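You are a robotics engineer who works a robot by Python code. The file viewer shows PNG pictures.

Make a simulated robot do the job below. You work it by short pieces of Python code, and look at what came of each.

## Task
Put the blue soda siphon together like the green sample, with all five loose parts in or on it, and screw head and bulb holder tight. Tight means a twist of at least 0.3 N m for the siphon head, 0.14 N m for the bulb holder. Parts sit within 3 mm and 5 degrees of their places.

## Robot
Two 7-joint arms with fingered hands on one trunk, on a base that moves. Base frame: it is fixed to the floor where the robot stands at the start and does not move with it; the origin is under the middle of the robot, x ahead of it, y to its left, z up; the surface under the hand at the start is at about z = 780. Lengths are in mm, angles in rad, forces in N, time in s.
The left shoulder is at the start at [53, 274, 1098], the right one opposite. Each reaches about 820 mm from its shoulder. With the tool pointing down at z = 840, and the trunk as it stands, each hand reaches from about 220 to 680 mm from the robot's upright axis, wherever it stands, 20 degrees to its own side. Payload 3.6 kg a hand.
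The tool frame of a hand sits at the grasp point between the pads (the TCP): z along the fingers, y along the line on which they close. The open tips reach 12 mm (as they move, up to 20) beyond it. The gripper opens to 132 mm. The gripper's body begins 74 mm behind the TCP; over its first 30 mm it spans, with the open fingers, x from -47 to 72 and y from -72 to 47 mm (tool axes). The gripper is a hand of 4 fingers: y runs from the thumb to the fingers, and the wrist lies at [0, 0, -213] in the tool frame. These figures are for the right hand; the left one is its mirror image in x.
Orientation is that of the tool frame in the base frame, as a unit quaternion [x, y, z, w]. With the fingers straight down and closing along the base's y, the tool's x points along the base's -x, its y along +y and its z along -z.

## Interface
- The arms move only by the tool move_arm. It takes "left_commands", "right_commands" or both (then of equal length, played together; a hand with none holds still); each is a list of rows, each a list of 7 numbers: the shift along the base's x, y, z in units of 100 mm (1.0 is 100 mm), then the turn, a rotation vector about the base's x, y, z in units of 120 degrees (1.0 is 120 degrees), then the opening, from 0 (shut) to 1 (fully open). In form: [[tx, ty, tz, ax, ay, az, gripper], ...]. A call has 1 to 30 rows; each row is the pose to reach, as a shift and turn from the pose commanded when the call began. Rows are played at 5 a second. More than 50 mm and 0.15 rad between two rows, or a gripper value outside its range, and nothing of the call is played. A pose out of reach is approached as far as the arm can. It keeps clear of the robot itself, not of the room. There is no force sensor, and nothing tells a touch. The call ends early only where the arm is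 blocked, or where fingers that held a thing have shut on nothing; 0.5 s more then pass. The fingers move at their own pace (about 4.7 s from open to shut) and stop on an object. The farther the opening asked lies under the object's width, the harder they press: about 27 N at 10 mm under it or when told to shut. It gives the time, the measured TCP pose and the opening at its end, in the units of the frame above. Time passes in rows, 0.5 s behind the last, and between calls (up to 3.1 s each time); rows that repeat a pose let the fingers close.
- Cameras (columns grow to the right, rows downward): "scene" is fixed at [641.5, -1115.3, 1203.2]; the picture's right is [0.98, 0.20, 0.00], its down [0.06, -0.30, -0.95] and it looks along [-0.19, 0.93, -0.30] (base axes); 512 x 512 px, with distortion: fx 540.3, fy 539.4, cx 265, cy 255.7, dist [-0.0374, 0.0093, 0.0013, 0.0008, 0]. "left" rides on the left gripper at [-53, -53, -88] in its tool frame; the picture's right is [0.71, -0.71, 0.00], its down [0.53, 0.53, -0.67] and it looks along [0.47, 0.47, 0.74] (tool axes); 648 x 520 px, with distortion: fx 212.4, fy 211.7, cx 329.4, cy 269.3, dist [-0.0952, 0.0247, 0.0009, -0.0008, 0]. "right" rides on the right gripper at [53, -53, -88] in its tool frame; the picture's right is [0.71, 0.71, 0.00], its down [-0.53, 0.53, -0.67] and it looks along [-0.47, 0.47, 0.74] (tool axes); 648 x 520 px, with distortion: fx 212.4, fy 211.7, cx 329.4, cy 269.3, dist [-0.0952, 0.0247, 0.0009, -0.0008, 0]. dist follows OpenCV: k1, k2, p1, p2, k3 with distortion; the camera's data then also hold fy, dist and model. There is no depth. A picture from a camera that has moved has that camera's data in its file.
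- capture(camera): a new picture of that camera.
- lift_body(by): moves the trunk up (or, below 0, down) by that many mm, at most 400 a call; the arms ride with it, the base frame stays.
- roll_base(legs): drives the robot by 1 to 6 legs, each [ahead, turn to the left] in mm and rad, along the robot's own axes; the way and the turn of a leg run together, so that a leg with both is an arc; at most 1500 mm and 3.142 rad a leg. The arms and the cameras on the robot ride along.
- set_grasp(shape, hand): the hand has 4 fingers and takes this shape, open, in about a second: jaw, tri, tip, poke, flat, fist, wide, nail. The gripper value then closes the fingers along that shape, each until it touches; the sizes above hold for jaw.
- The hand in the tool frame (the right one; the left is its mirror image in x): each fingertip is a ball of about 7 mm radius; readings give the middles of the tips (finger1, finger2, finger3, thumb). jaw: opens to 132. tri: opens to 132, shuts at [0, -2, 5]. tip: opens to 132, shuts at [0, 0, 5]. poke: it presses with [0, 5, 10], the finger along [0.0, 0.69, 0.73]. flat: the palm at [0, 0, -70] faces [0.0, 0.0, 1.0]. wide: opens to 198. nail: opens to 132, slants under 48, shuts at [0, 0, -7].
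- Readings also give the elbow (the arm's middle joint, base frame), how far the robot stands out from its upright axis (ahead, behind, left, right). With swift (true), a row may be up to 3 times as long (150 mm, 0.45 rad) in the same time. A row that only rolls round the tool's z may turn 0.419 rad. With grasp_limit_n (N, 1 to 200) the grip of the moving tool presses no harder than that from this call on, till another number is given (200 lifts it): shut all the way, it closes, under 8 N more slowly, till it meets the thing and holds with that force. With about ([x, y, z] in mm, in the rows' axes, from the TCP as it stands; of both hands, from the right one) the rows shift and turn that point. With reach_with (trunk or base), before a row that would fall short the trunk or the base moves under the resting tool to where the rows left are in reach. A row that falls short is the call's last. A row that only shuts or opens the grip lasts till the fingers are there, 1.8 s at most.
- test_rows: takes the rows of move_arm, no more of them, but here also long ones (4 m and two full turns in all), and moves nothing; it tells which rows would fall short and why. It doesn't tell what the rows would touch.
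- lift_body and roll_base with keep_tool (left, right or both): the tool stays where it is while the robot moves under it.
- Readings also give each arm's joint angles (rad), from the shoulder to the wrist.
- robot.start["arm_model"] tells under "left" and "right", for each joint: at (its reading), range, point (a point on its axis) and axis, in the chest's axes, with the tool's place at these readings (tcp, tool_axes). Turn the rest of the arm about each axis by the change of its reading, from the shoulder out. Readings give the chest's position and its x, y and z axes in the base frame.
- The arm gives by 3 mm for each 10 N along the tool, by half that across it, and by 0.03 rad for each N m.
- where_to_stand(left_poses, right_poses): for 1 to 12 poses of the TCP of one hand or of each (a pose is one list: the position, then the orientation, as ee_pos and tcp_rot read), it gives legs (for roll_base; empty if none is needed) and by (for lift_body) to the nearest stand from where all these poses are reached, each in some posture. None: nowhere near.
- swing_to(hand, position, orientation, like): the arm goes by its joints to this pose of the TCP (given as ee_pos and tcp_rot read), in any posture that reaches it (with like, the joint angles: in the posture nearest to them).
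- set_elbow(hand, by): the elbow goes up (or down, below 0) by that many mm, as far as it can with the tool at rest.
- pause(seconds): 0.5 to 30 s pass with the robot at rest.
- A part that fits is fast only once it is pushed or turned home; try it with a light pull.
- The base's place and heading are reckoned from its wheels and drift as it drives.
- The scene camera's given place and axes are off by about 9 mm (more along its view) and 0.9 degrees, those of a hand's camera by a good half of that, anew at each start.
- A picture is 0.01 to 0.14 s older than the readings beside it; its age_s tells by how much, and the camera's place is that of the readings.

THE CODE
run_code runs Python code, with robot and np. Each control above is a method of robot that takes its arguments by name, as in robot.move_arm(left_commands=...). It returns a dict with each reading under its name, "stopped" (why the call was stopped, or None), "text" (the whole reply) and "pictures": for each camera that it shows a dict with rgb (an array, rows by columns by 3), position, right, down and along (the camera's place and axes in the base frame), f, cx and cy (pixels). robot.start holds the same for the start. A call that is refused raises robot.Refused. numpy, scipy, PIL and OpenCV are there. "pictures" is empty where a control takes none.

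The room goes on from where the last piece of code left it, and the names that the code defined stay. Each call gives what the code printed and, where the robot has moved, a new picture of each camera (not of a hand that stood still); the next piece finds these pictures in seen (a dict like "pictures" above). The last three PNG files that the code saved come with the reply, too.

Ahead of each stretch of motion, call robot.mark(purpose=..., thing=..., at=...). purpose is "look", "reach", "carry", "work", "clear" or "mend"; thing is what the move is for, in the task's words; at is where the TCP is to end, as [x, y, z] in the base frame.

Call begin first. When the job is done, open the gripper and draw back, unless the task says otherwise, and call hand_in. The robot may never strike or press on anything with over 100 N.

Request:
begin()

```text
The code runs in /workdir/runs/start0.
t: 0.0
left_ee_pos: [456.8, 145.4, 1167.3]
left_tcp_rot: [0.001, 1.0, 0.0, 0.0]
left_width: 131.8
left_shape: jaw
left_fingertips: [[-73.4, 0.4, 4.7], [0.1, 72.7, 5.3], [72.8, 0.4, 4.6], [0.0, -72.7, 5.6]]
left_joint angles: [2.014, 0.815, -1.103, 1.325, -1.164, 2.011, -0.48]
left_elbow: [312.7, 359.2, 1250.0]
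right_ee_pos: [432.2, -216.4, 1098.9]
right_tcp_rot: [0.0, 1.0, 0.001, -0.001]
right_width: 131.8
right_shape: jaw
right_fingertips: [[72.9, -0.1, 5.1], [0.2, 71.8, 5.2], [-71.7, 0.2, 5.2], [0.1, -73.2, 5.3]]
right_joint angles: [1.703, 1.026, -0.892, 1.7, -1.23, 2.011, 2.737]
right_elbow: [305.6, -443.2, 1182.1]
trunk travel left (down, up): [-349.0, 327.0]
robot x, y, heading: [1.7, 2.4, -0.001]
stands out: [538.0, 255.0, 431.0, 515.0]
chest position: [13.8, 0.1, 1071.6]
chest axes: [[0.9979, 0.0, -0.064], [0.0, 1.0, 0.0], [0.064, 0.0, 0.9979]]
at 0 s; pictures: scene, right, left
```

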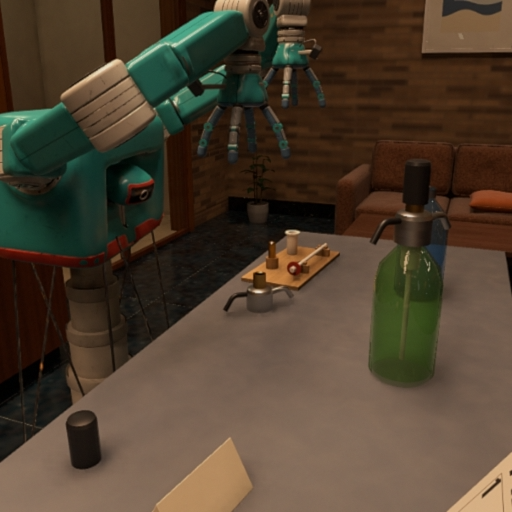

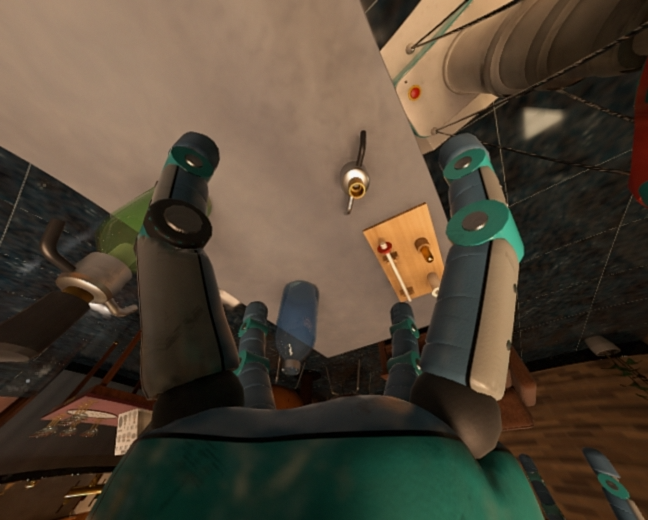

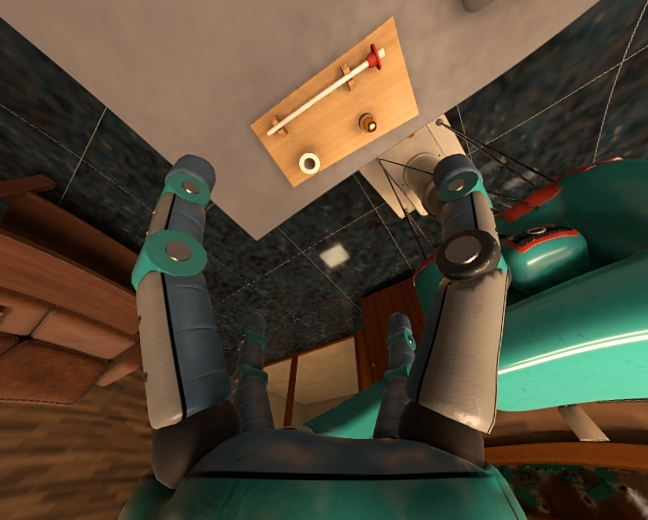

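```python
import cv2, numpy as np
from PIL import Image
S=robot.start
print([k for k in S])
print(S['pictures']['scene'].keys())
for c,p in S['pictures'].items():
    print(c,{k:v for k,v in p.items() if k!='rgb'})
def crop(p,box,s,name):
    im=Image.fromarray(p['rgb'] if isinstance(p,dict) else p).crop(box)
    im=im.resize((int(im.width*s),int(im.height*s)),Image.BICUBIC); im.save(name)
P0=S['pictures']
crop(P0['scene'],(210,140,470,400),4,'a.png')
crop(P0['right'],(260,110,460,390),4,'b.png')
crop(P0['left'],(240,0,440,200),5,'c.png')
print(S['arm_model'])
```

```text
['stopped', 'text', 't', 'left_ee_pos', 'left_tcp_rot', 'left_width', 'left_shape', 'left_fingertips', 'left_joint angles', 'left_elbow', 'right_ee_pos', 'right_tcp_rot', 'right_width', 'right_shape', 'right_fingertips', 'right_joint angles', 'right_elbow', 'trunk travel left (down, up)', 'robot x, y, heading', 'stands out', 'chest position', 'chest axes', 'pictures', 'arm_model']
dict_keys(['position', 'right', 'down', 'along', 'f', 'cx', 'cy', 'fy', 'dist', 'model', 'age_s', 'rgb'])
scene {'position': array([  641.5, -1115.3,  1203.2]), 'right': array([0.9803, 0.1973, 0.    ]), 'down': array([ 0.0597, -0.2966, -0.9531]), 'along': array([-0.1881,  0.9344, -0.3025]), 'f': 540.3, 'cx': 265.0, 'cy': 255.7, 'fy': 539.4, 'dist': array([-0.0374,  0.0093,  0.0013,  0.0008,  0.    ]), 'model': 'radial', 'age_s': 0.072}
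right {'position': array([ 378.7, -272.4, 1185.3]), 'right': array([-0.7067,  0.7075,  0.0012]), 'down': array([0.5278, 0.5261, 0.6668]), 'along': array([ 0.4711,  0.472 , -0.7452]), 'f': 212.4, 'cx': 329.4, 'cy': 269.3, 'fy': 211.7, 'dist': array([-0.0952,  0.0247,  0.0009, -0.0008,  0.    ]), 'model': 'radial', 'age_s': 0.042}
left {'position': array([ 510.2,   93.8, 1254.6]), 'right': array([-7.076e-01, -7.066e-01, -6.000e-04]), 'down': array([-0.5252,  0.5254,  0.6694]), 'along': array([-0.4727,  0.4739, -0.7429]), 'f': 212.4, 'cx': 329.4, 'cy': 269.3, 'fy': 211.7, 'dist': array([-0.0952,  0.0247,  0.0009, -0.0008,  0.    ]), 'model': 'radial', 'age_s': 0.038}
{'left': {'at': [2.01394, 0.81577, -1.10287, 1.32558, -1.16431, 2.01079, -0.47927], 'range': [[-1.15192, 2.96706], [-0.40143, 2.56563], [-2.56563, 2.56563], [0.03491, 2.51327], [-2.86234, 2.86234], [-2.00713, 2.00713], [-3.00197, 3.00197]], 'point': [[18.8, 214.6, 1.4], [37.0, 274.1, 28.9], [110.5, 307.9, 76.0], [287.9, 360.0, 195.7], [344.5, 302.7, 249.2], [420.6, 145.5, 337.8], [424.2, 145.5, 282.9]], 'axis': [[0.0003, -0.9553, -0.2955], [-0.4296, -0.267, 0.8626], [-0.7854, -0.361, -0.5029], [0.5845, -0.1647, -0.7945], [-0.3886, 0.8028, -0.4523], [0.8854, 0.4613, 0.058], [-0.0653, -0.0001, 0.9979]], 'slides': [False, False, False, False, False, False, False], 'tcp': [434.5, 145.5, 125.4], 'tool_axes': [[-0.9979, -0.0002, -0.0653], [-0.0002, 1.0, 0.0001], [0.0653, 0.0001, -0.9979]]}, 'right': {'at': [1.70414, 1.02625, -0.89151, 1.70065, -1.23116, 2.00975, 2.73703], 'range': [[-1.15192, 2.96706], [-0.40143, 2.56563], [-2.56563, 2.56563], [0.03491, 2.51327], [-2.86234, 2.86234], [-2.00713, 2.00713], [-3.00197, 3.00197]], 'point': [[18.8, -214.6, 1.5], [38.7, -275.9, 23.2], [108.1, -332.5, 50.6], [282.3, -442.5,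 128.6], [335.6, -380.4, 180.1], [400.0, -217.5, 267.6], [403.5, -217.5, 212.7]], 'axis': [[-0.0003, -0.9553, 0.2955], [0.1339, -0.2929, -0.9467], [0.7408, -0.605, 0.292], [-0.5177, -0.2373, 0.822], [0.3285, 0.832, 0.447], [-0.9173, 0.3938, -0.0589], [0.0641, 0.0001, -0.9979]], 'slides': [False, False, False, False, False, False, False], 'tcp': [413.6, -217.4, 55.2], 'tool_axes': [[-0.9979, 0.0001, -0.0641], [0.0001, 1.0, 0.0001], [0.0641, 0.0001, -0.9979]]}}
at 0 s; pictures: a.png, b.png, c.png
```

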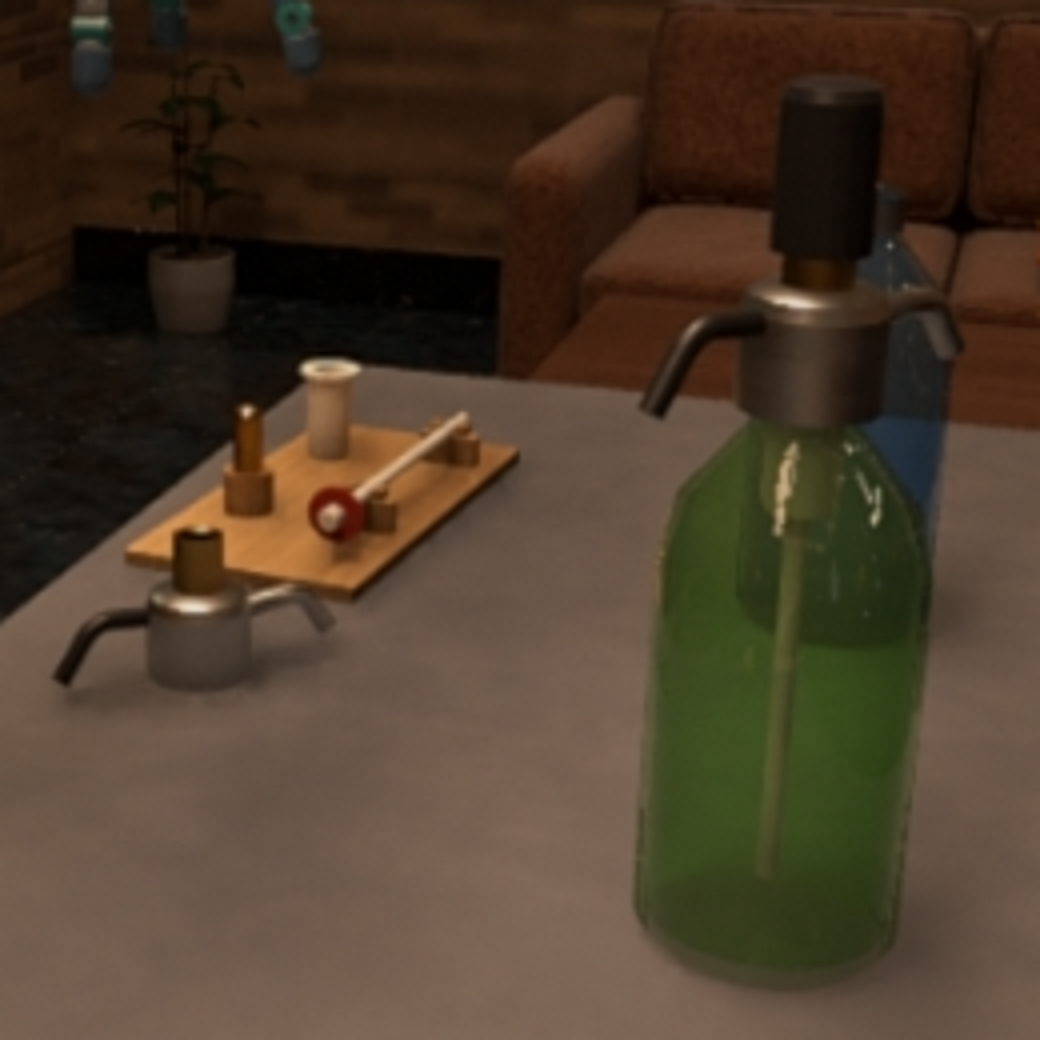

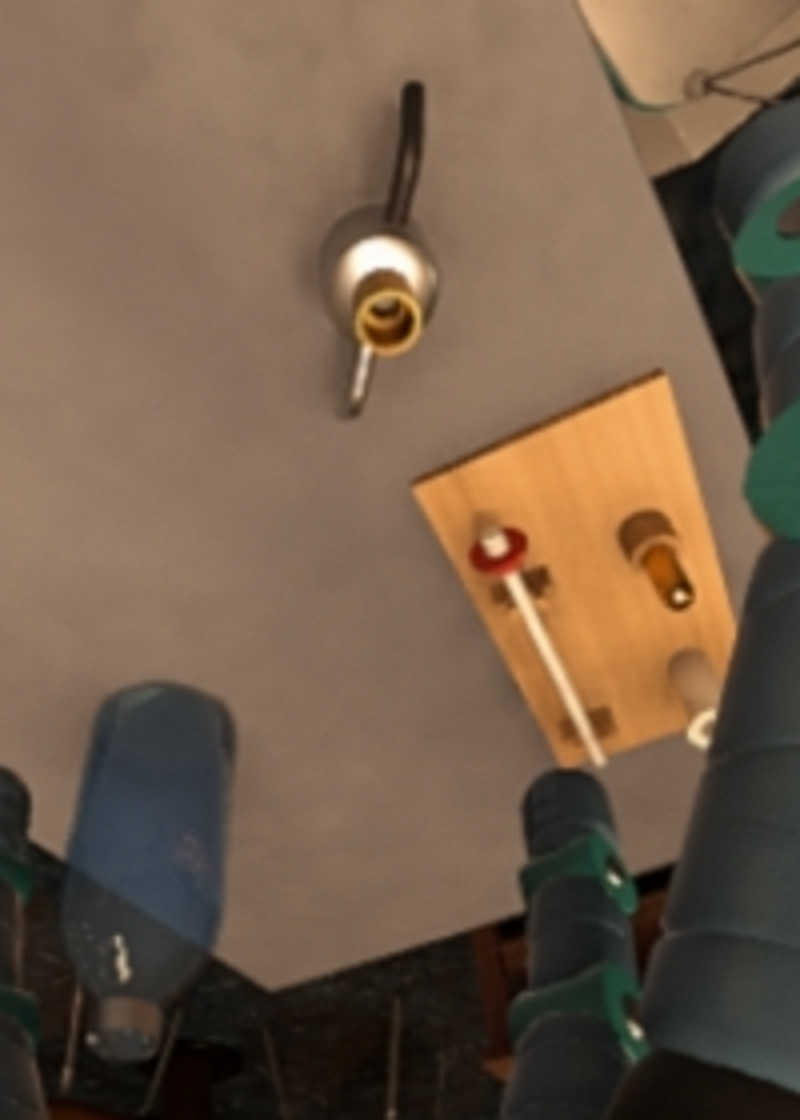

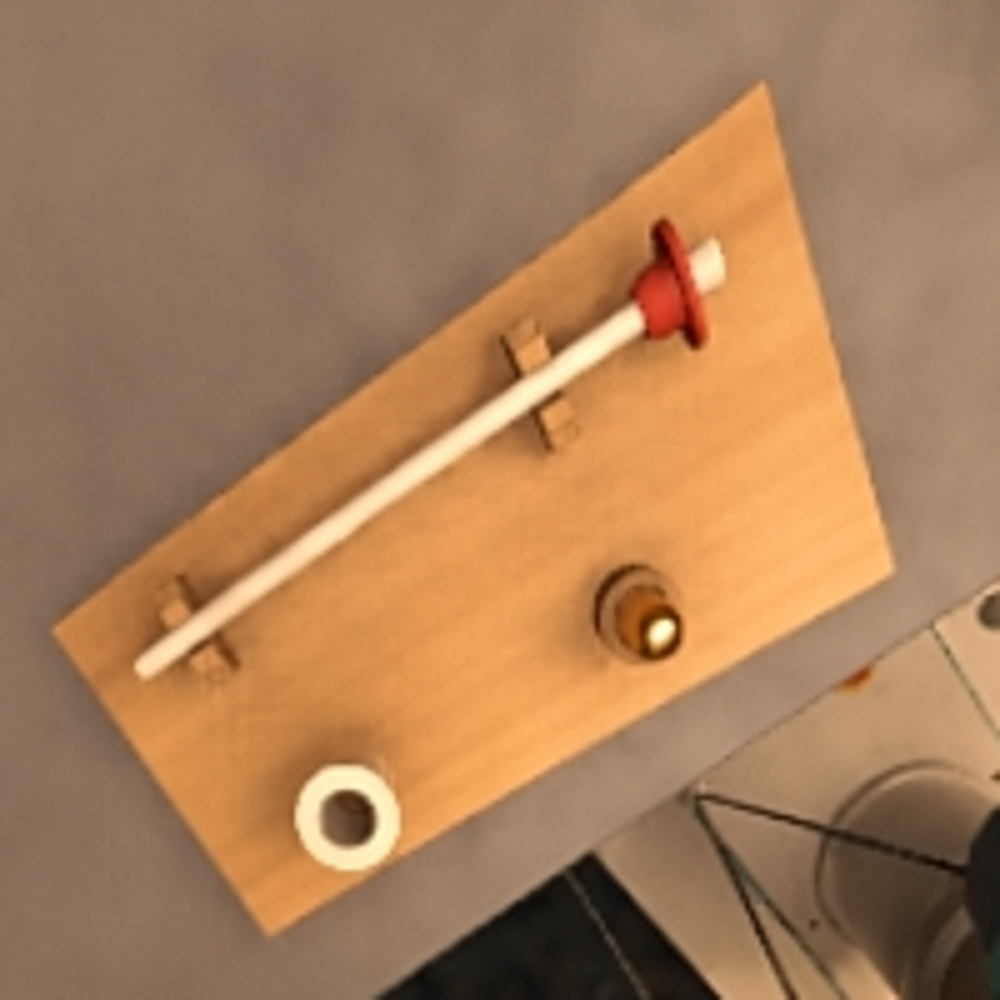

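```python
from scipy.spatial.transform import Rotation as Rot
np.set_printoptions(precision=1,suppress=True,linewidth=160)
def K(p): return np.array([[p['f'],0,p['cx']],[0,p['fy'],p['cy']],[0,0,1.]])
def Rm(p):
    M=np.array([p['right'],p['down'],p['along']],float).T
    u,_,vt=np.linalg.svd(M); return u@vt
def ray(p,uv):
    x=cv2.undistortPointsIter(np.array([[uv]],float),K(p),np.array(p['dist']),None,None,(3,100,1e-9))[0,0]
    d=Rm(p)@np.array([x[0],x[1],1]); return np.array(p['position'],float),d/np.linalg.norm(d)
def onz(p,uv,z):
    o,d=ray(p,uv); return o+d*(z-o[2])/d[2]
def proj(p,X):
    X=np.atleast_2d(np.array(X,float)); Y=(X-p['position'])@Rm(p)
    return cv2.projectPoints(Y,np.zeros(3),np.zeros(3),K(p),np.array(p['dist']))[0][:,0]
def tri(*obs):
    A=np.zeros((3,3));b=np.zeros(3);rs=[ray(p,uv) for p,uv in obs]
    for o,d in rs:
        M=np.eye(3)-np.outer(d,d);A+=M;b+=M@o
    X=np.linalg.solve(A,b)
    return X,[round(float(np.linalg.norm(np.cross(X-o,d))),1) for o,d in rs]
sc,ri,le=P0['scene'],P0['right'],P0['left']
A=lambda x,y:(210+x/4-.5,140+y/4-.5)
B=lambda x,y:(260+x/4-.5,110+y/4-.5)
C=lambda x,y:(240+x/5-.5,y/5-.5)
print('insert top',tri((sc,A(330,369)),(le,C(348,818))))
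print('bulb top',tri((sc,A(248,405)),(le,C(661,634)),(ri,B(682,597))))
print('tube tip',tri((sc,A(465,416)),(le,C(141,669)),(ri,B(601,764))))
print('tube top',tri((sc,A(329,518)),(le,C(720,260)),(ri,B(492,535))))
print('tray c1',tri((sc,A(355,589)),(le,C(765,82)),(ri,B(413,487))))
print('tray c2',tri((sc,A(126,549)),(le,C(893,571)),(ri,B(663,374))))
print('tray c3',tri((sc,A(519,448)),(le,C(52,631)),(ri,B(562,768))))
print('head top',tri((sc,A(198,531)),(ri,B(388,322))))
print('bottle top',tri((sc,A(880,188)),(ri,B(124,1045))))
print('holder base',onz(sc,(86,460),780))
print('sample base',onz(sc,(402,368),780))
crop(sc,(0,380,512,512),2.4,'a.png')
crop(ri,(0,150,260,400),4,'b.png')
crop(sc,(420,420,512,512),8,'c.png')
```

```text
insert top (array([453.9, 195.4, 846.6]), [6.4, 6.4])
bulb top (array([422.6,  74.8, 850.1]), [7.4, 6.1, 5.8])
tube tip (array([539.8, 213.4, 812.5]), [8.2, 7.2, 6.6])
tube top (array([482.1,  -2.9, 812.2]), [5.9, 5.8, 4.7])
tray c1 (array([502. , -40.9, 785.9]), [5.9, 6.3, 5.4])
tray c2 (array([366.7,  -3.9, 785.5]), [6.1, 5.5, 4.7])
tray c3 (array([574.3, 231.7, 787. ]), [8.8, 8.0, 8.7])
head top (array([ 436.7, -153.4,  857.7]), [0.6, 0.6])
bottle top (array([ 750.8,  -15. , 1008.5]), [3.5, 3.5])
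holder base [ 328.3 -635.6  780. ]
sample base [ 703.6 -336.6  780. ]
at 0 s; pictures: a.png, b.png, c.png
```

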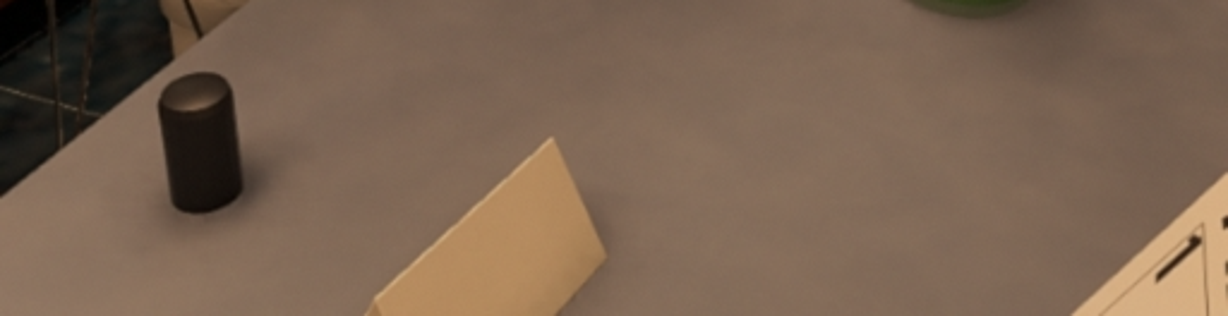

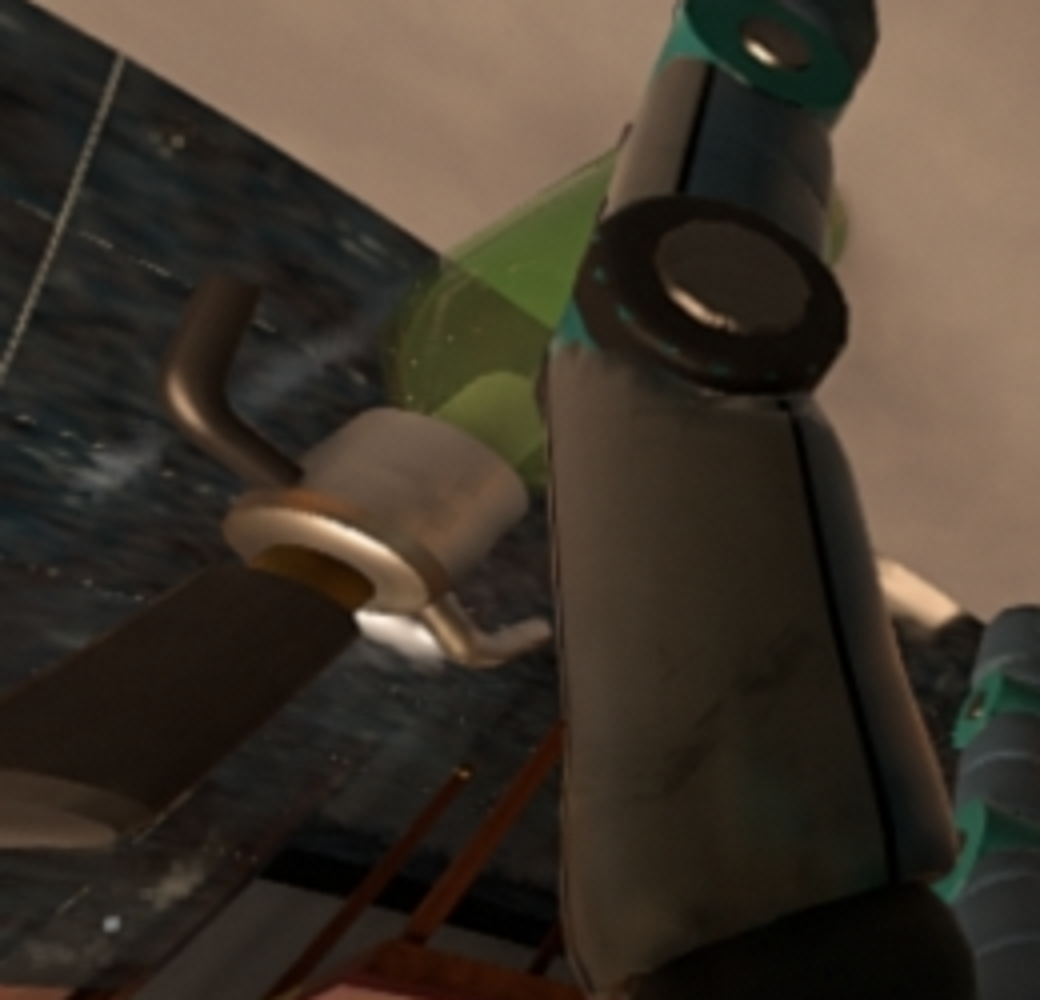

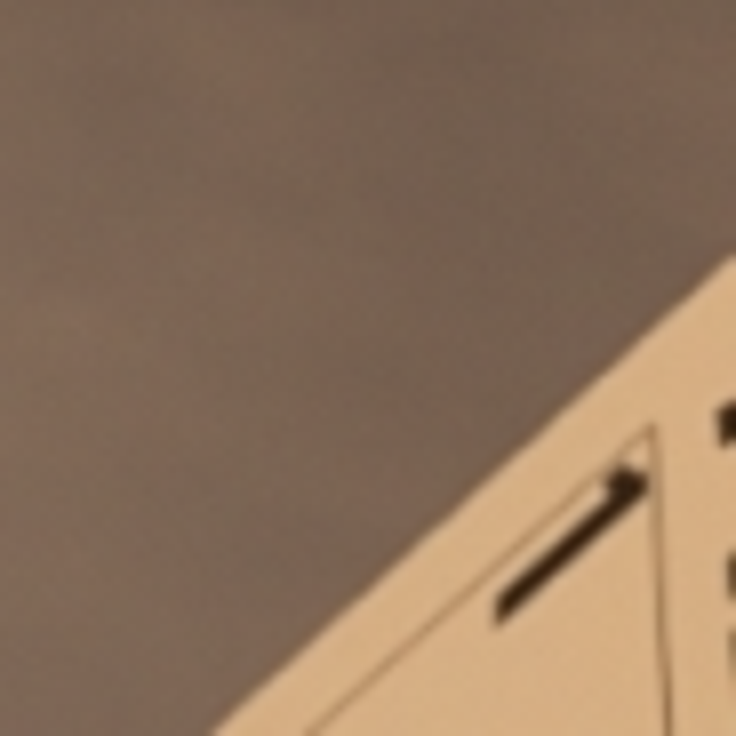

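```python
for n,p,uv in [('L corner',le,(257,240)),('L near',le,(598,0)),('L near2',le,(440,116)),('L side',le,(0,12)),('R near',ri,(361,0)),('R near2',ri,(424,156)),('R far',ri,(0,147)),('R farcorner',ri,(328,357)),('S near',sc,(0,462)),('S corner',sc,(296,231)),('S far corner',sc,(504,252))]:
    print(n,onz(p,uv,780))
print('base red btn',tri((ri,(415,92)),(le,(411,136))))
print('cable foot',tri((ri,(434,131)),(le,(379,159))))
print('cable foot2',tri((ri,(410,49)),(le,(439,122))))
print('card',onz(sc,(448,511),900),onz(sc,(511,453),900),onz(sc,(253,486),780))
print(proj(ri,[328,-635,800]))
g=lambda p:(255*(p['rgb']/255.)**0.55).astype(np.uint8)
crop(g(sc),(0,0,340,470),2.4,'a.png')
crop(g(ri),(0,0,648,520),1.8,'b.png')
crop(g(le),(0,0,648,520),1.8,'c.png')
dn=[0,1,0,0]
print(robot.where_to_stand(right_poses=[[750,-15,1020]+dn,[750,-15,1160]+dn,[437,-153,810]+dn])['text'])
print(robot.where_to_stand(left_poses=[[750,-15,1020]+dn,[750,-15,1160]+dn,[454,195,830]+dn])['text'])
```

```text
L corner [422.3 459.2 780. ]
L near [ 303.9 -241.4  780. ]
L near2 [337.5 -30.4 780. ]
L side [894.3 376.3 780. ]
R near [ 285.1 -308.7  780. ]
R near2 [322.5 -88.7 780. ]
R far [ 836.2 -627.4  780. ]
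R farcorner [987.1 328.  780. ]
S near [ 230.2 -660.6  780. ]
S corner [421.5 453.  780. ]
S far corner [996.1 350.7 780. ]
base red btn (array([147.4, -49.5, 200.6]), [1.8, 1.8])
cable foot (array([164.3, 114. , 204.1]), [2.3, 2.3])
cable foot2 (array([ 105.4, -166.2,  204.7]), [5.3, 5.3])
card [ 711.7 -771.1  900. ] [ 773.4 -691.   900. ] [ 531.8 -637.9  780. ]
[[-11748.7 -25536.5]]
legs: [[0.0, 0.321], [237.2, 0.0], [0.0, -0.059]]
by: 200.0
legs: [[0.0, -0.321], [237.2, 0.0], [0.0, 0.059]]
by: 200.0
at 0 s; pictures: scene, a.png, b.png, c.png
```

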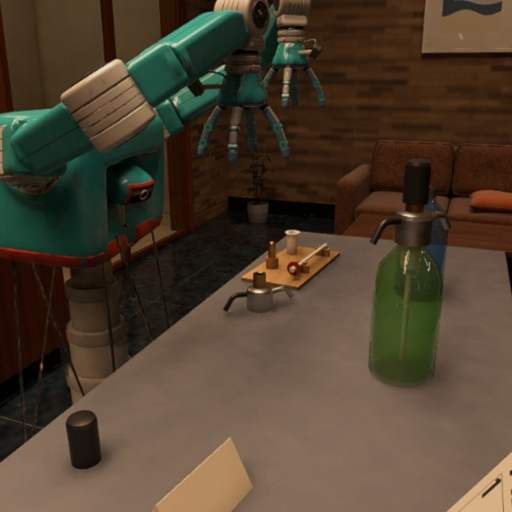

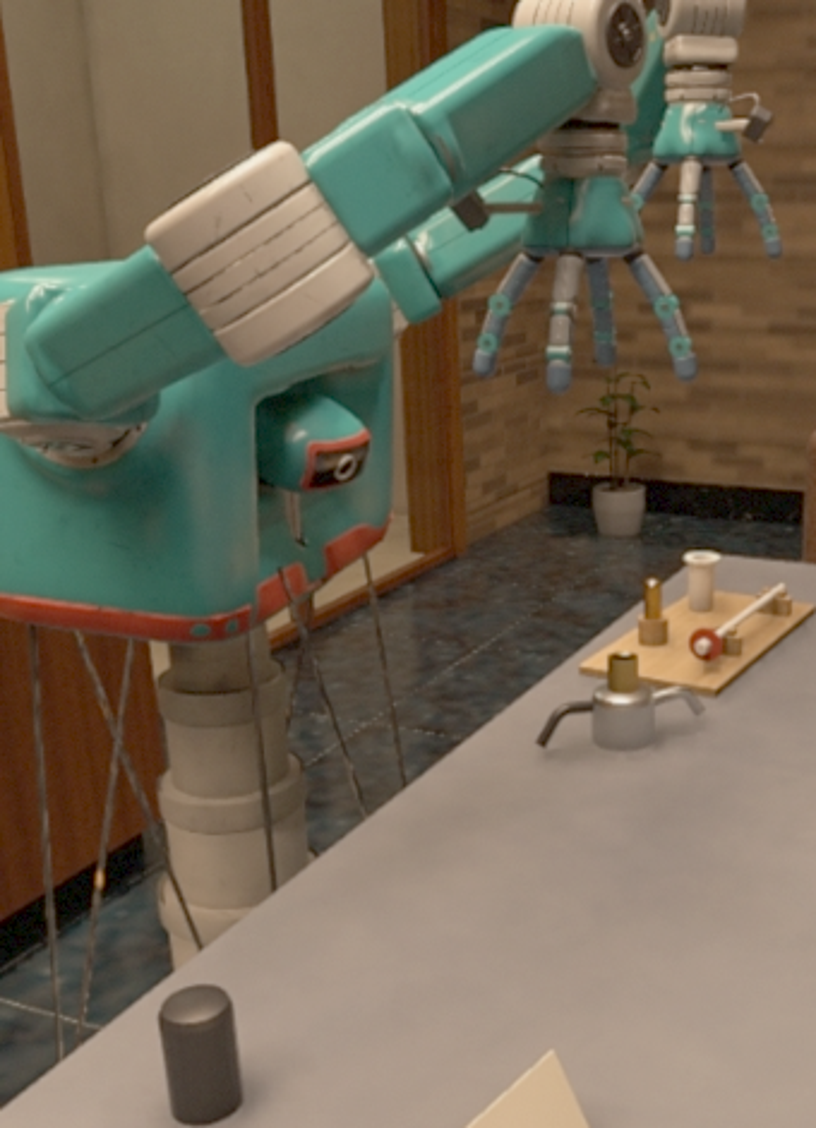

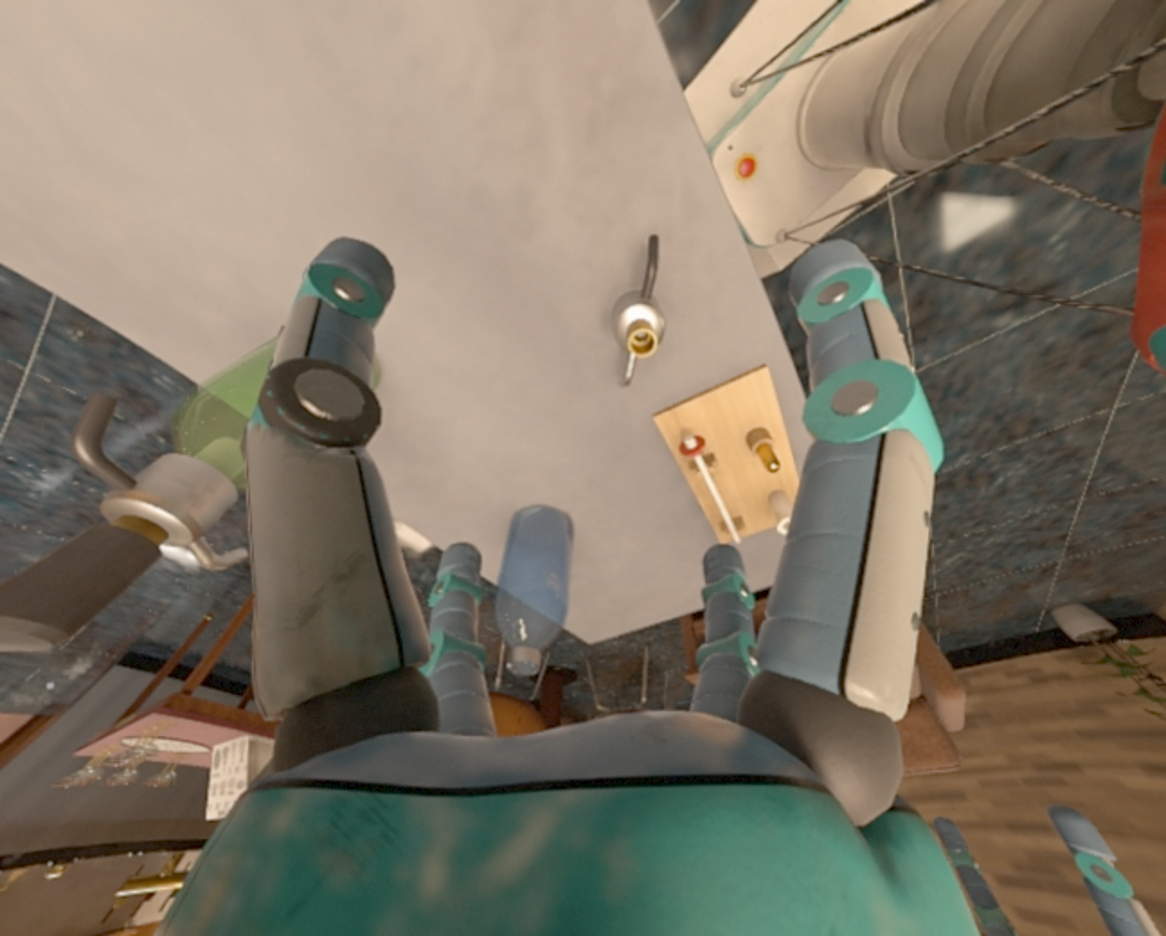

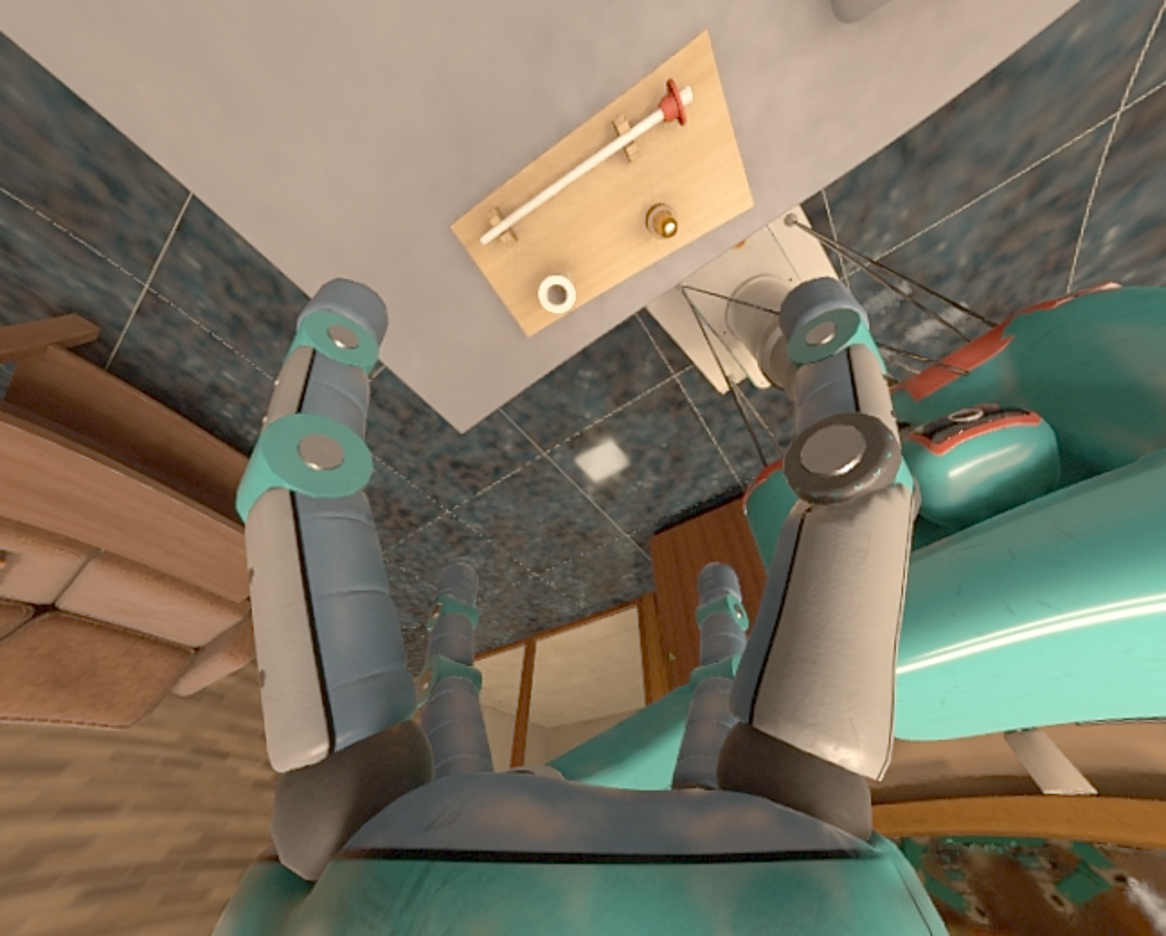

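```python
def avgcap(cam,n=6):
    ps=[robot.capture(camera=cam)['pictures'][cam] for i in range(n)]
    p=dict(ps[-1]); p['rgb']=np.mean([q['rgb'].astype(float) for q in ps],0).round().astype(np.uint8); 
    return p
sc=avgcap('scene');ri=avgcap('right');le=avgcap('left')
print(ri['position'],le['position'])
from PIL import ImageDraw
def zoom(p,box,s,name,gam=0.7,pts=None,step=10,curves=None):
    a=(255*(p['rgb']/255.)**gam).astype(np.uint8)
    im=Image.fromarray(a).crop(box); im=im.resize((im.width*s,im.height*s),Image.BICUBIC); d=ImageDraw.Draw(im)
    T=lambda u,v:((u-box[0]+.5)*s,(v-box[1]+.5)*s)
    for u in range(-(-box[0]//step)*step,box[2],step):
        x,_=T(u,0); d.line([x,0,x,8],fill='yellow'); d.text((x+2,8),str(u),fill='yellow')
    for v in range(-(-box[1]//step)*step,box[3],step):
        _,y=T(0,v); d.line([0,y,8,y],fill='yellow'); d.text((10,y-5),str(v),fill='yellow')
    if pts is not None:
        for u,v in pts:
            x,y=T(u,v); d.ellipse([x-1.2,y-1.2,x+1.2,y+1.2],fill='cyan')
    im.save(name)
    return lambda x,y:(box[0]+x/s-.5,box[1]+y/s-.5)
ZA=zoom(sc,(360,150,460,290),8,'a.png')
ZB=zoom(sc,(215,220,345,320),8,'b.png')
ZC=zoom(ri,(260,270,340,390),9,'c.png')
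```

```text
[ 378.7 -272.4 1185.3] [ 510.2   93.8 1254.6]
at 0 s; pictures: a.png, b.png, c.png
```

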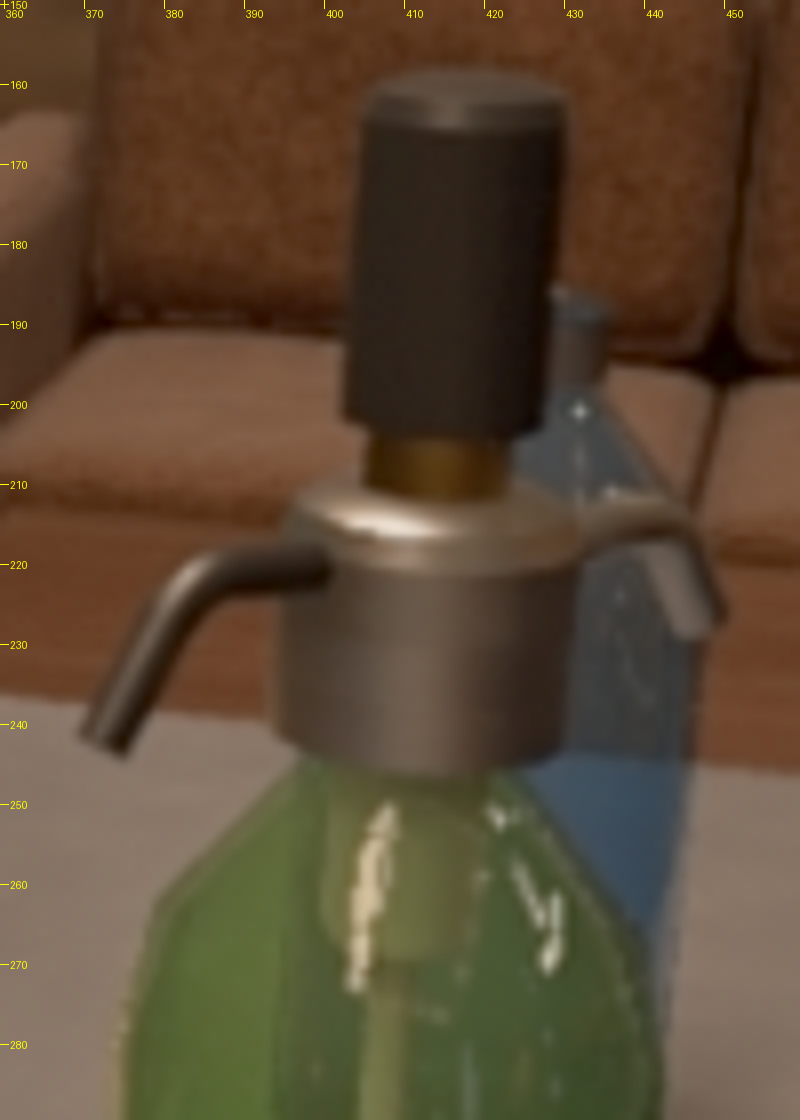

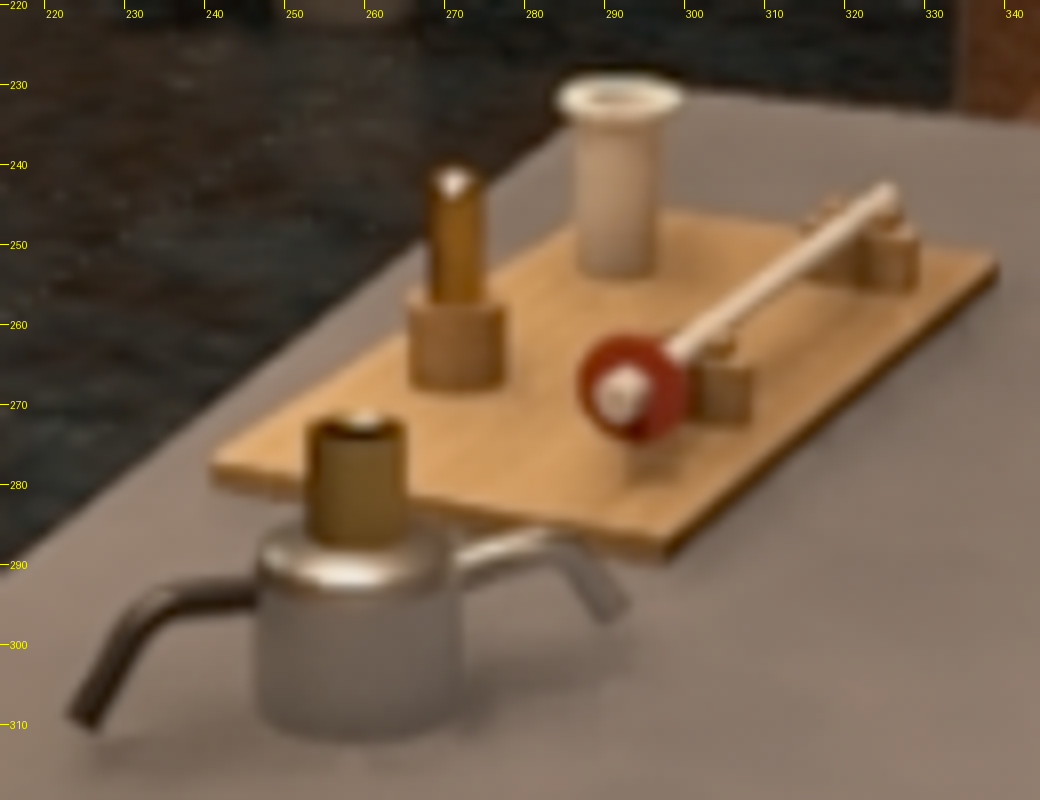

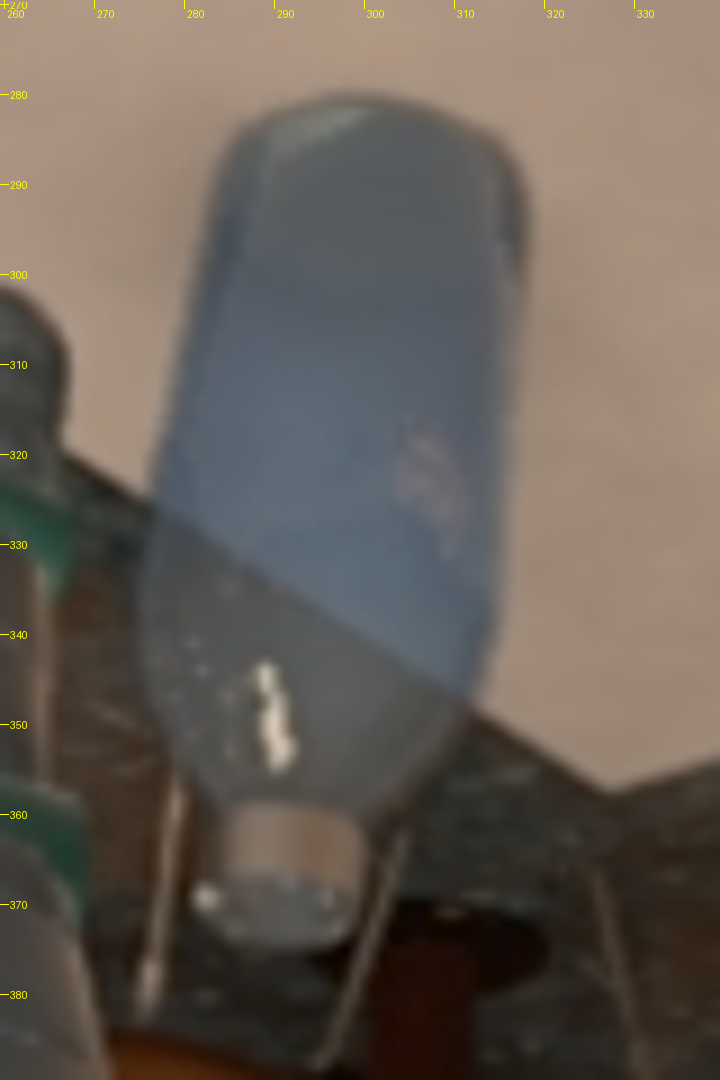

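```python
from scipy.optimize import least_squares
def adj(p,e):
    q=dict(p); R=Rm(p); q['position']=np.array(p['position'])+R@e[:3]; R2=R@Rot.from_rotvec(e[3:]).as_matrix()
    q['right'],q['down'],q['along']=R2.T; return q
OBS={'c1':[('s',ZB(668,543)),('l',C(765,82)),('r',B(413,487))],
'c2':[('s',ZB(208,464)),('l',C(893,571)),('r',B(663,374))],
'c3':[('s',ZB(998,259)),('l',C(52,631)),('r',B(562,768))],
'c4':[('l',C(269,936))],
'ins':[('s',ZB(620,97)),('l',C(348,818))],
'bulb':[('s',ZB(456,195)),('l',C(657,631)),('r',B(677,592))],
'tip':[('s',ZB(884,196)),('l',C(141,669)),('r',B(601,764))],
'top':[('s',ZB(619,398)),('l',C(720,260)),('r',B(492,535))],
'head':[('s',ZB(356,423)),('r',B(388,322))],
'bot':[('s',ZA(557,307)),('r',ZC(289,912))],
'tc1':[('l',(257,240))],
'tc2':[('s',(504,251.5)),('r',ZC(610,795))],
'spout':[('s',ZB(81,722)),('r',B(413,86))],
'lever':[('s',ZB(617,614)),('r',B(352,410))]}
names=list(OBS); cams={'s':sc,'l':le,'r':ri}
X0=np.array([tri(*[(cams[c],uv) for c,uv in OBS[n]])[0] if len(OBS[n])>1 else onz(cams[OBS[n][0][0]],OBS[n][0][1],783) for n in names])
def res(v):
    E={'s':v[:6],'l':v[6:12],'r':v[12:18]}; X=dict(zip(names,v[18:].reshape(-1,3))); cc={k:adj(cams[k],E[k]) for k in E}; r=[]
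    for n in names:
        for c,uv in OBS[n]: r+=list((proj(cc[c],X[n])[0]-uv)/(0.4 if n not in('bot','lever','spout','tc2') else 1.))
    for n in['c1','c2','c3','c4']: r.append((X[n][2]-786)/.5)
    for n in['tc1','tc2']: r.append((X[n][2]-780)/.5)
    r+=list((X['c1']-X['c2']-X['c3']+X['c4'])[:2]/.3); r.append((X['c1']-X['c2'])@(X['c3']-X['c1'])/280/.3)
    r+=list(E['s']/[6,6,9,.01,.01,.01])+list(E['l']/[3,3,4,.006,.006,.006])+list(E['r']/[3,3,4,.006,.006,.006])
    return np.array(r)
so=least_squares(res,np.r_[np.zeros(18),X0.ravel()]); v=so.x; print(so.cost)
E0={'s':v[:6],'l':v[6:12],'r':v[12:18]}
for k in E0: print(k,E0[k][:3],np.degrees(E0[k][3:]))
XX=dict(zip(names,v[18:].reshape(-1,3)))
for n in names: print(n,XX[n])
s1,l1,r1=[adj(cams[k],E0[k]) for k in 'slr']
def circ(c,r,ax=(0,0,1),n=40):
    ax=np.array(ax,float);ax/=np.linalg.norm(ax); u=np.cross(ax,[1,.1,0]);u/=np.linalg.norm(u);w=np.cross(ax,u);t=np.linspace(0,2*np.pi,n,endpoint=False)
    return np.array(c)+r*(np.outer(np.cos(t),u)+np.outer(np.sin(t),w))
def rz(p,uv,xy):
    o,d=ray(p,uv); t=(np.array(xy)-o[:2])@d[:2]/(d[:2]@d[:2]); X=o+t*d; return round(float(np.linalg.norm(X[:2]-xy)),1),round(float(X[2]),1)
print('sample front',onz(s1,(402,387),780),'holder front',onz(s1,(86,468),780),'bottle front',onz(r1,ZC(375,95),780))
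for n,pts in [('ins',[(557,98),(684,98),(574,150),(661,150),(577,265),(656,265)]),('bulb',[(427,240),(486,240),(456,165),(407,300),(507,300)]),('head',[(305,425),(407,425),(307,535),(253,570),(462,570),(255,705),(462,705)])]:
    print(n,[rz(s1,ZB(*q),XX[n][:2]) for q in pts])
print('bottle',[rz(r1,ZC(*q),XX['bot'][:2]) for q in [(205,220),(528,250),(140,560),(505,600),(218,850),(365,860)]])
```

```text
9.110481220942557
s [-4.3  0.1 -4.9] [-0.1  0.6  0.1]
l [ 1.8 -1.3  1.6] [0.  0.2 0.1]
r [0.2 3.8 0.4] [-0.4  0.2 -0.2]
c1 [504.9 -38.9 785.9]
c2 [369.4  -2.8 786. ]
c3 [577.7 234.4 786.1]
c4 [442.1 270.5 786. ]
ins [458.1 193.2 846.2]
bulb [426.2  76.2 845.3]
tip [542.6 214.7 812.6]
top [485.   -1.3 813.1]
head [ 441.5 -145.7  853. ]
bot [ 762.5    0.9 1005. ]
tc1 [419.9 454.3 780. ]
tc2 [1010.7  351.8  780. ]
spout [ 381.2 -191.1  787.8]
lever [498.4 -97.9 787.5]
sample front [ 706.5 -399.7  780. ] holder front [ 337.6 -651.2  780. ] bottle front [723.2 -32.2 780. ]
ins [(19.9, 845.6), (20.4, 846.2), (14.3, 828.5), (13.4, 828.9), (12.8, 790.0), (12.5, 790.5)]
bulb [(8.4, 831.9), (8.9, 832.0), (0.0, 855.0), (14.3, 813.4), (15.3, 813.5)]
head [(12.8, 852.4), (12.0, 852.3), (12.5, 823.7), (25.9, 814.7), (25.7, 814.5), (25.7, 778.6), (25.9, 778.4)]
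bottle [(51.8, 798.2), (49.6, 795.1), (50.5, 917.5), (47.8, 918.6), (18.7, 991.5), (16.8, 990.9)]
at 0 s; pictures: none, as the robot has not moved
```

```python
o=s1['position'][:2]; f=onz(s1,(402,387),780)[:2]; SM=f+49*(f-o)/np.linalg.norm(f-o); print(SM)
for n,q in [('holder top c',(468,88)),('holder L',(362,118)),('holder R',(569,118)),('holder bot L',(340,420)),('holder bot R',(544,424)),('brass L',(367,482)),('brass R',(511,485)),('head top L',(281,540)),('head top R',(584,545)),('head bot L',(268,728)),('head bot R',(564,738)),('ins bot L',(322,935)),('ins bot R',(478,938)),('shoulder',(152,905)),('body',(115,1050)),('bodyR',(665,1070))]:
    print(n,rz(s1,ZA(*q),SM))
print('tube end',rz(s1,A(765,878),SM))
ZD=zoom(sc,(55,400,115,480),10,'a.png')
AM=S['arm_model']
def fk(h,q,chest):
    m=AM[h]; R=np.eye(3); t=np.zeros(3); pts=[]
    for i in range(7):
        p=np.array(m['point'][i]); pts.append(R@p+t)
        Ri=Rot.from_rotvec(np.array(m['axis'][i])/np.linalg.norm(m['axis'][i])*(q[i]-m['at'][i])).as_matrix()
        t=R@(p-Ri@p)+t; R=R@Ri
    cp,cR=chest
    return cp+cR@(R@m['tcp']+t), cR@R@np.array(m['tool_axes']).T, [cp+cR@p for p in pts]
def chest_of(r): return np.array(r['chest position']),np.array(r['chest axes']).T
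def ik(h,pos,R,q0,chest,w=3):
    lo,hi=np.array(AM[h]['range']).T
    def f(q):
        p,Rr,_=fk(h,q,chest); return np.r_[p-pos,200*Rot.from_matrix(Rr@R.T).as_rotvec(),w*.1*(q-q0)]
    s=least_squares(f,np.clip(q0,lo+1e-3,hi-1e-3),bounds=(lo,hi)); return s.x,np.linalg.norm(s.fun[:6])
def Rdown(yaw): return Rot.from_euler('z',yaw,degrees=True).as_matrix()@np.diag([-1.,1,-1])
def Rcam(h,z,c):
    # tool z along z; the camera lies on side c of the hand
    z=np.array(z,float);z/=np.linalg.norm(z); c=np.array(c,float);c=c-z*(c@z);c/=np.linalg.norm(c)
    ct=np.array([1,-1,0.] if h=='right' else [-1,-1,0.])/2**.5; zt=np.array([0,0,1.])
    return np.array([c,np.cross(z,c),z]).T@np.array([ct,np.cross(zt,ct),zt])
def dirv(az,el=0): a,e=np.radians([az,el]); return np.array([np.cos(a)*np.cos(e),np.sin(a)*np.cos(e),np.sin(e)])
np.set_printoptions(precision=2)
ch0=chest_of(S); ql=np.array(S['left_joint angles']); qr=np.array(S['right_joint angles'])
for az in(-25,-40,-55):
  for cn,c in [('left',dirv(az+90)),('right',dirv(az-90)),('up',[0,0,1])]:
    R=Rcam('left',dirv(az),c)
    for P,L in[([762,0,890],0),([490,-110,890],0),([490,-110,890],150)]:
        ch=(ch0[0]+[0,0,L],ch0[1]); q,e=ik('left',np.array(P),R,ql,ch); print(az,cn,P,L,q,round(e,1),fk('left',q,ch)[2][3].round())
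```

```text
[ 711.1 -350.9]
holder top c (5.6, 1105.0)
holder L (23.0, 1099.2)
holder R (11.5, 1100.7)
holder bot L (22.7, 1045.9)
holder bot R (12.0, 1047.3)
brass L (17.3, 1035.0)
brass R (7.3, 1036.0)
head top L (31.3, 1023.6)
head top R (20.6, 1026.2)
head bot L (31.1, 988.6)
head bot R (20.3, 990.9)
ins bot L (18.7, 950.0)
ins bot R (8.8, 952.0)
shoulder (49.5, 953.7)
body (54.4, 925.0)
bodyR (43.4, 930.9)
tube end (5.7, 799.8)
-25 left [762, 0, 890] 0 [ 1.11  0.1  -0.66  0.7  -1.22 -0.18 -0.41] 0.0 [322. 236. 930.]
-25 left [490, -110, 890] 0 [ 0.1  -0.4  -0.48  1.69 -2.86  0.26  0.17] 40.9 [ 65. 147. 791.]
-25 left [490, -110, 890] 150 [ 0.33 -0.14 -0.85  1.27 -1.54 -0.51 -0.71] 0.0 [127. 211. 930.]
-25 right [762, 0, 890] 0 [ 1.04 -0.06 -0.18  0.7  -2.86  0.02 -2.41] 0.0 [305. 206. 913.]
-25 right [490, -110, 890] 0 [ 2.15 -0.17 -2.35  1.72 -2.86  1.5   0.49] 0.0 [ 292.   82. 1161.]
-25 right [490, -110, 890] 150 [ 1.71 -0.38 -2.57  1.29 -2.86  1.47  0.46] 16.1 [ 283.   73. 1173.]
-25 up [762, 0, 890] 0 [ 1.04 -0.08 -0.14  0.7  -2.32  0.03 -1.42] 0.0 [303. 203. 912.]
-25 up [490, -110, 890] 0 [ 0.1  -0.4  -0.48  1.69 -2.86  0.26 -1.4 ] 40.9 [ 65. 147. 791.]
-25 up [490, -110, 890] 150 [ 0.39 -0.09 -0.94  1.27 -1.44 -0.6  -2.26] 0.0 [146. 223. 934.]
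-40 left [762, 0, 890] 0 [ 1.39  0.22 -1.64  0.48 -1.83 -0.44  1.2 ] 0.0 [351. 243. 996.]
-40 left [490, -110, 890] 0 [ 0.9   0.31 -1.21  1.79 -0.59 -0.82 -0.94] 0.0 [287. 313. 877.]
-40 left [490, -110, 890] 150 [ 0.39  0.   -0.85  1.33 -1.52 -0.23 -0.6 ] 0.0 [150. 252. 931.]
-40 right [762, 0, 890] 0 [ 1.34  0.22 -1.44  0.48 -2.07 -0.39 -1.89] 0.0 [349. 246. 987.]
-40 right [490, -110, 890] 0 [ 2.37 -0.37 -2.57  1.77 -2.86  1.4   0.88] 21.8 [ 235.   31. 1174.]
-40 right [490, -110, 890] 150 [ 0.25 -0.16 -0.62  1.32 -2.86 -0.02 -2.66] 0.0 [108. 213. 925.]
-40 up [762, 0, 890] 0 [ 1.37  0.22 -1.57  0.48 -1.91 -0.42 -0.36] 0.0 [351. 244. 993.]
-40 up [490, -110, 890] 0 [ 0.16 -0.4  -0.45  1.76 -2.86  0.51 -1.35] 1.6 [ 82. 147. 793.]
-40 up [490, -110, 890] 150 [ 0.26 -0.14 -0.63  1.32 -2.26 -0.03 -1.67] 0.0 [111. 217. 925.]
-55 left [762, 0, 890] 0 [ 1.37  0.15 -1.43  0.19  0.46  0.67 -1.29] 19.3 [346. 222. 989.]
-55 left [490, -110, 890] 0 [ 1.02  0.46 -1.29  1.76 -0.64 -0.5  -0.68] 0.0 [311. 347. 919.]
-55 left [490, -110, 890] 150 [ 0.72  0.25 -1.22  1.3  -1.73 -0.33  0.11] 0.0 [243. 308. 984.]
-55 right [762, 0, 890] 0 [ 1.38  0.15 -1.57  0.19 -2.53 -0.68 -1.31] 19.3 [346. 222. 989.]
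-55 right [490, -110, 890] 0 [ 0.59  0.18 -0.78  1.74 -2.86  0.37 -2.12] 0.0 [216. 299. 813.]
-55 right [490, -110, 890] 150 [ 0.53  0.14 -0.92  1.29 -2.7  -0.12 -2.34] 0.0 [195. 289. 950.]
-55 up [762, 0, 890] 0 [ 1.38  0.15 -1.64  0.19 -2.46 -0.68  0.26] 19.3 [346. 222. 989.]
-55 up [490, -110, 890] 0 [ 0.51  0.08 -0.67  1.74 -2.65  0.42 -0.89] 0.0 [192. 275. 798.]
-55 up [490, -110, 890] 150 [ 0.64  0.22 -1.1   1.3  -1.95 -0.23 -1.36] 0.0 [223. 303. 968.]
at 0 s; pictures: a.png
```

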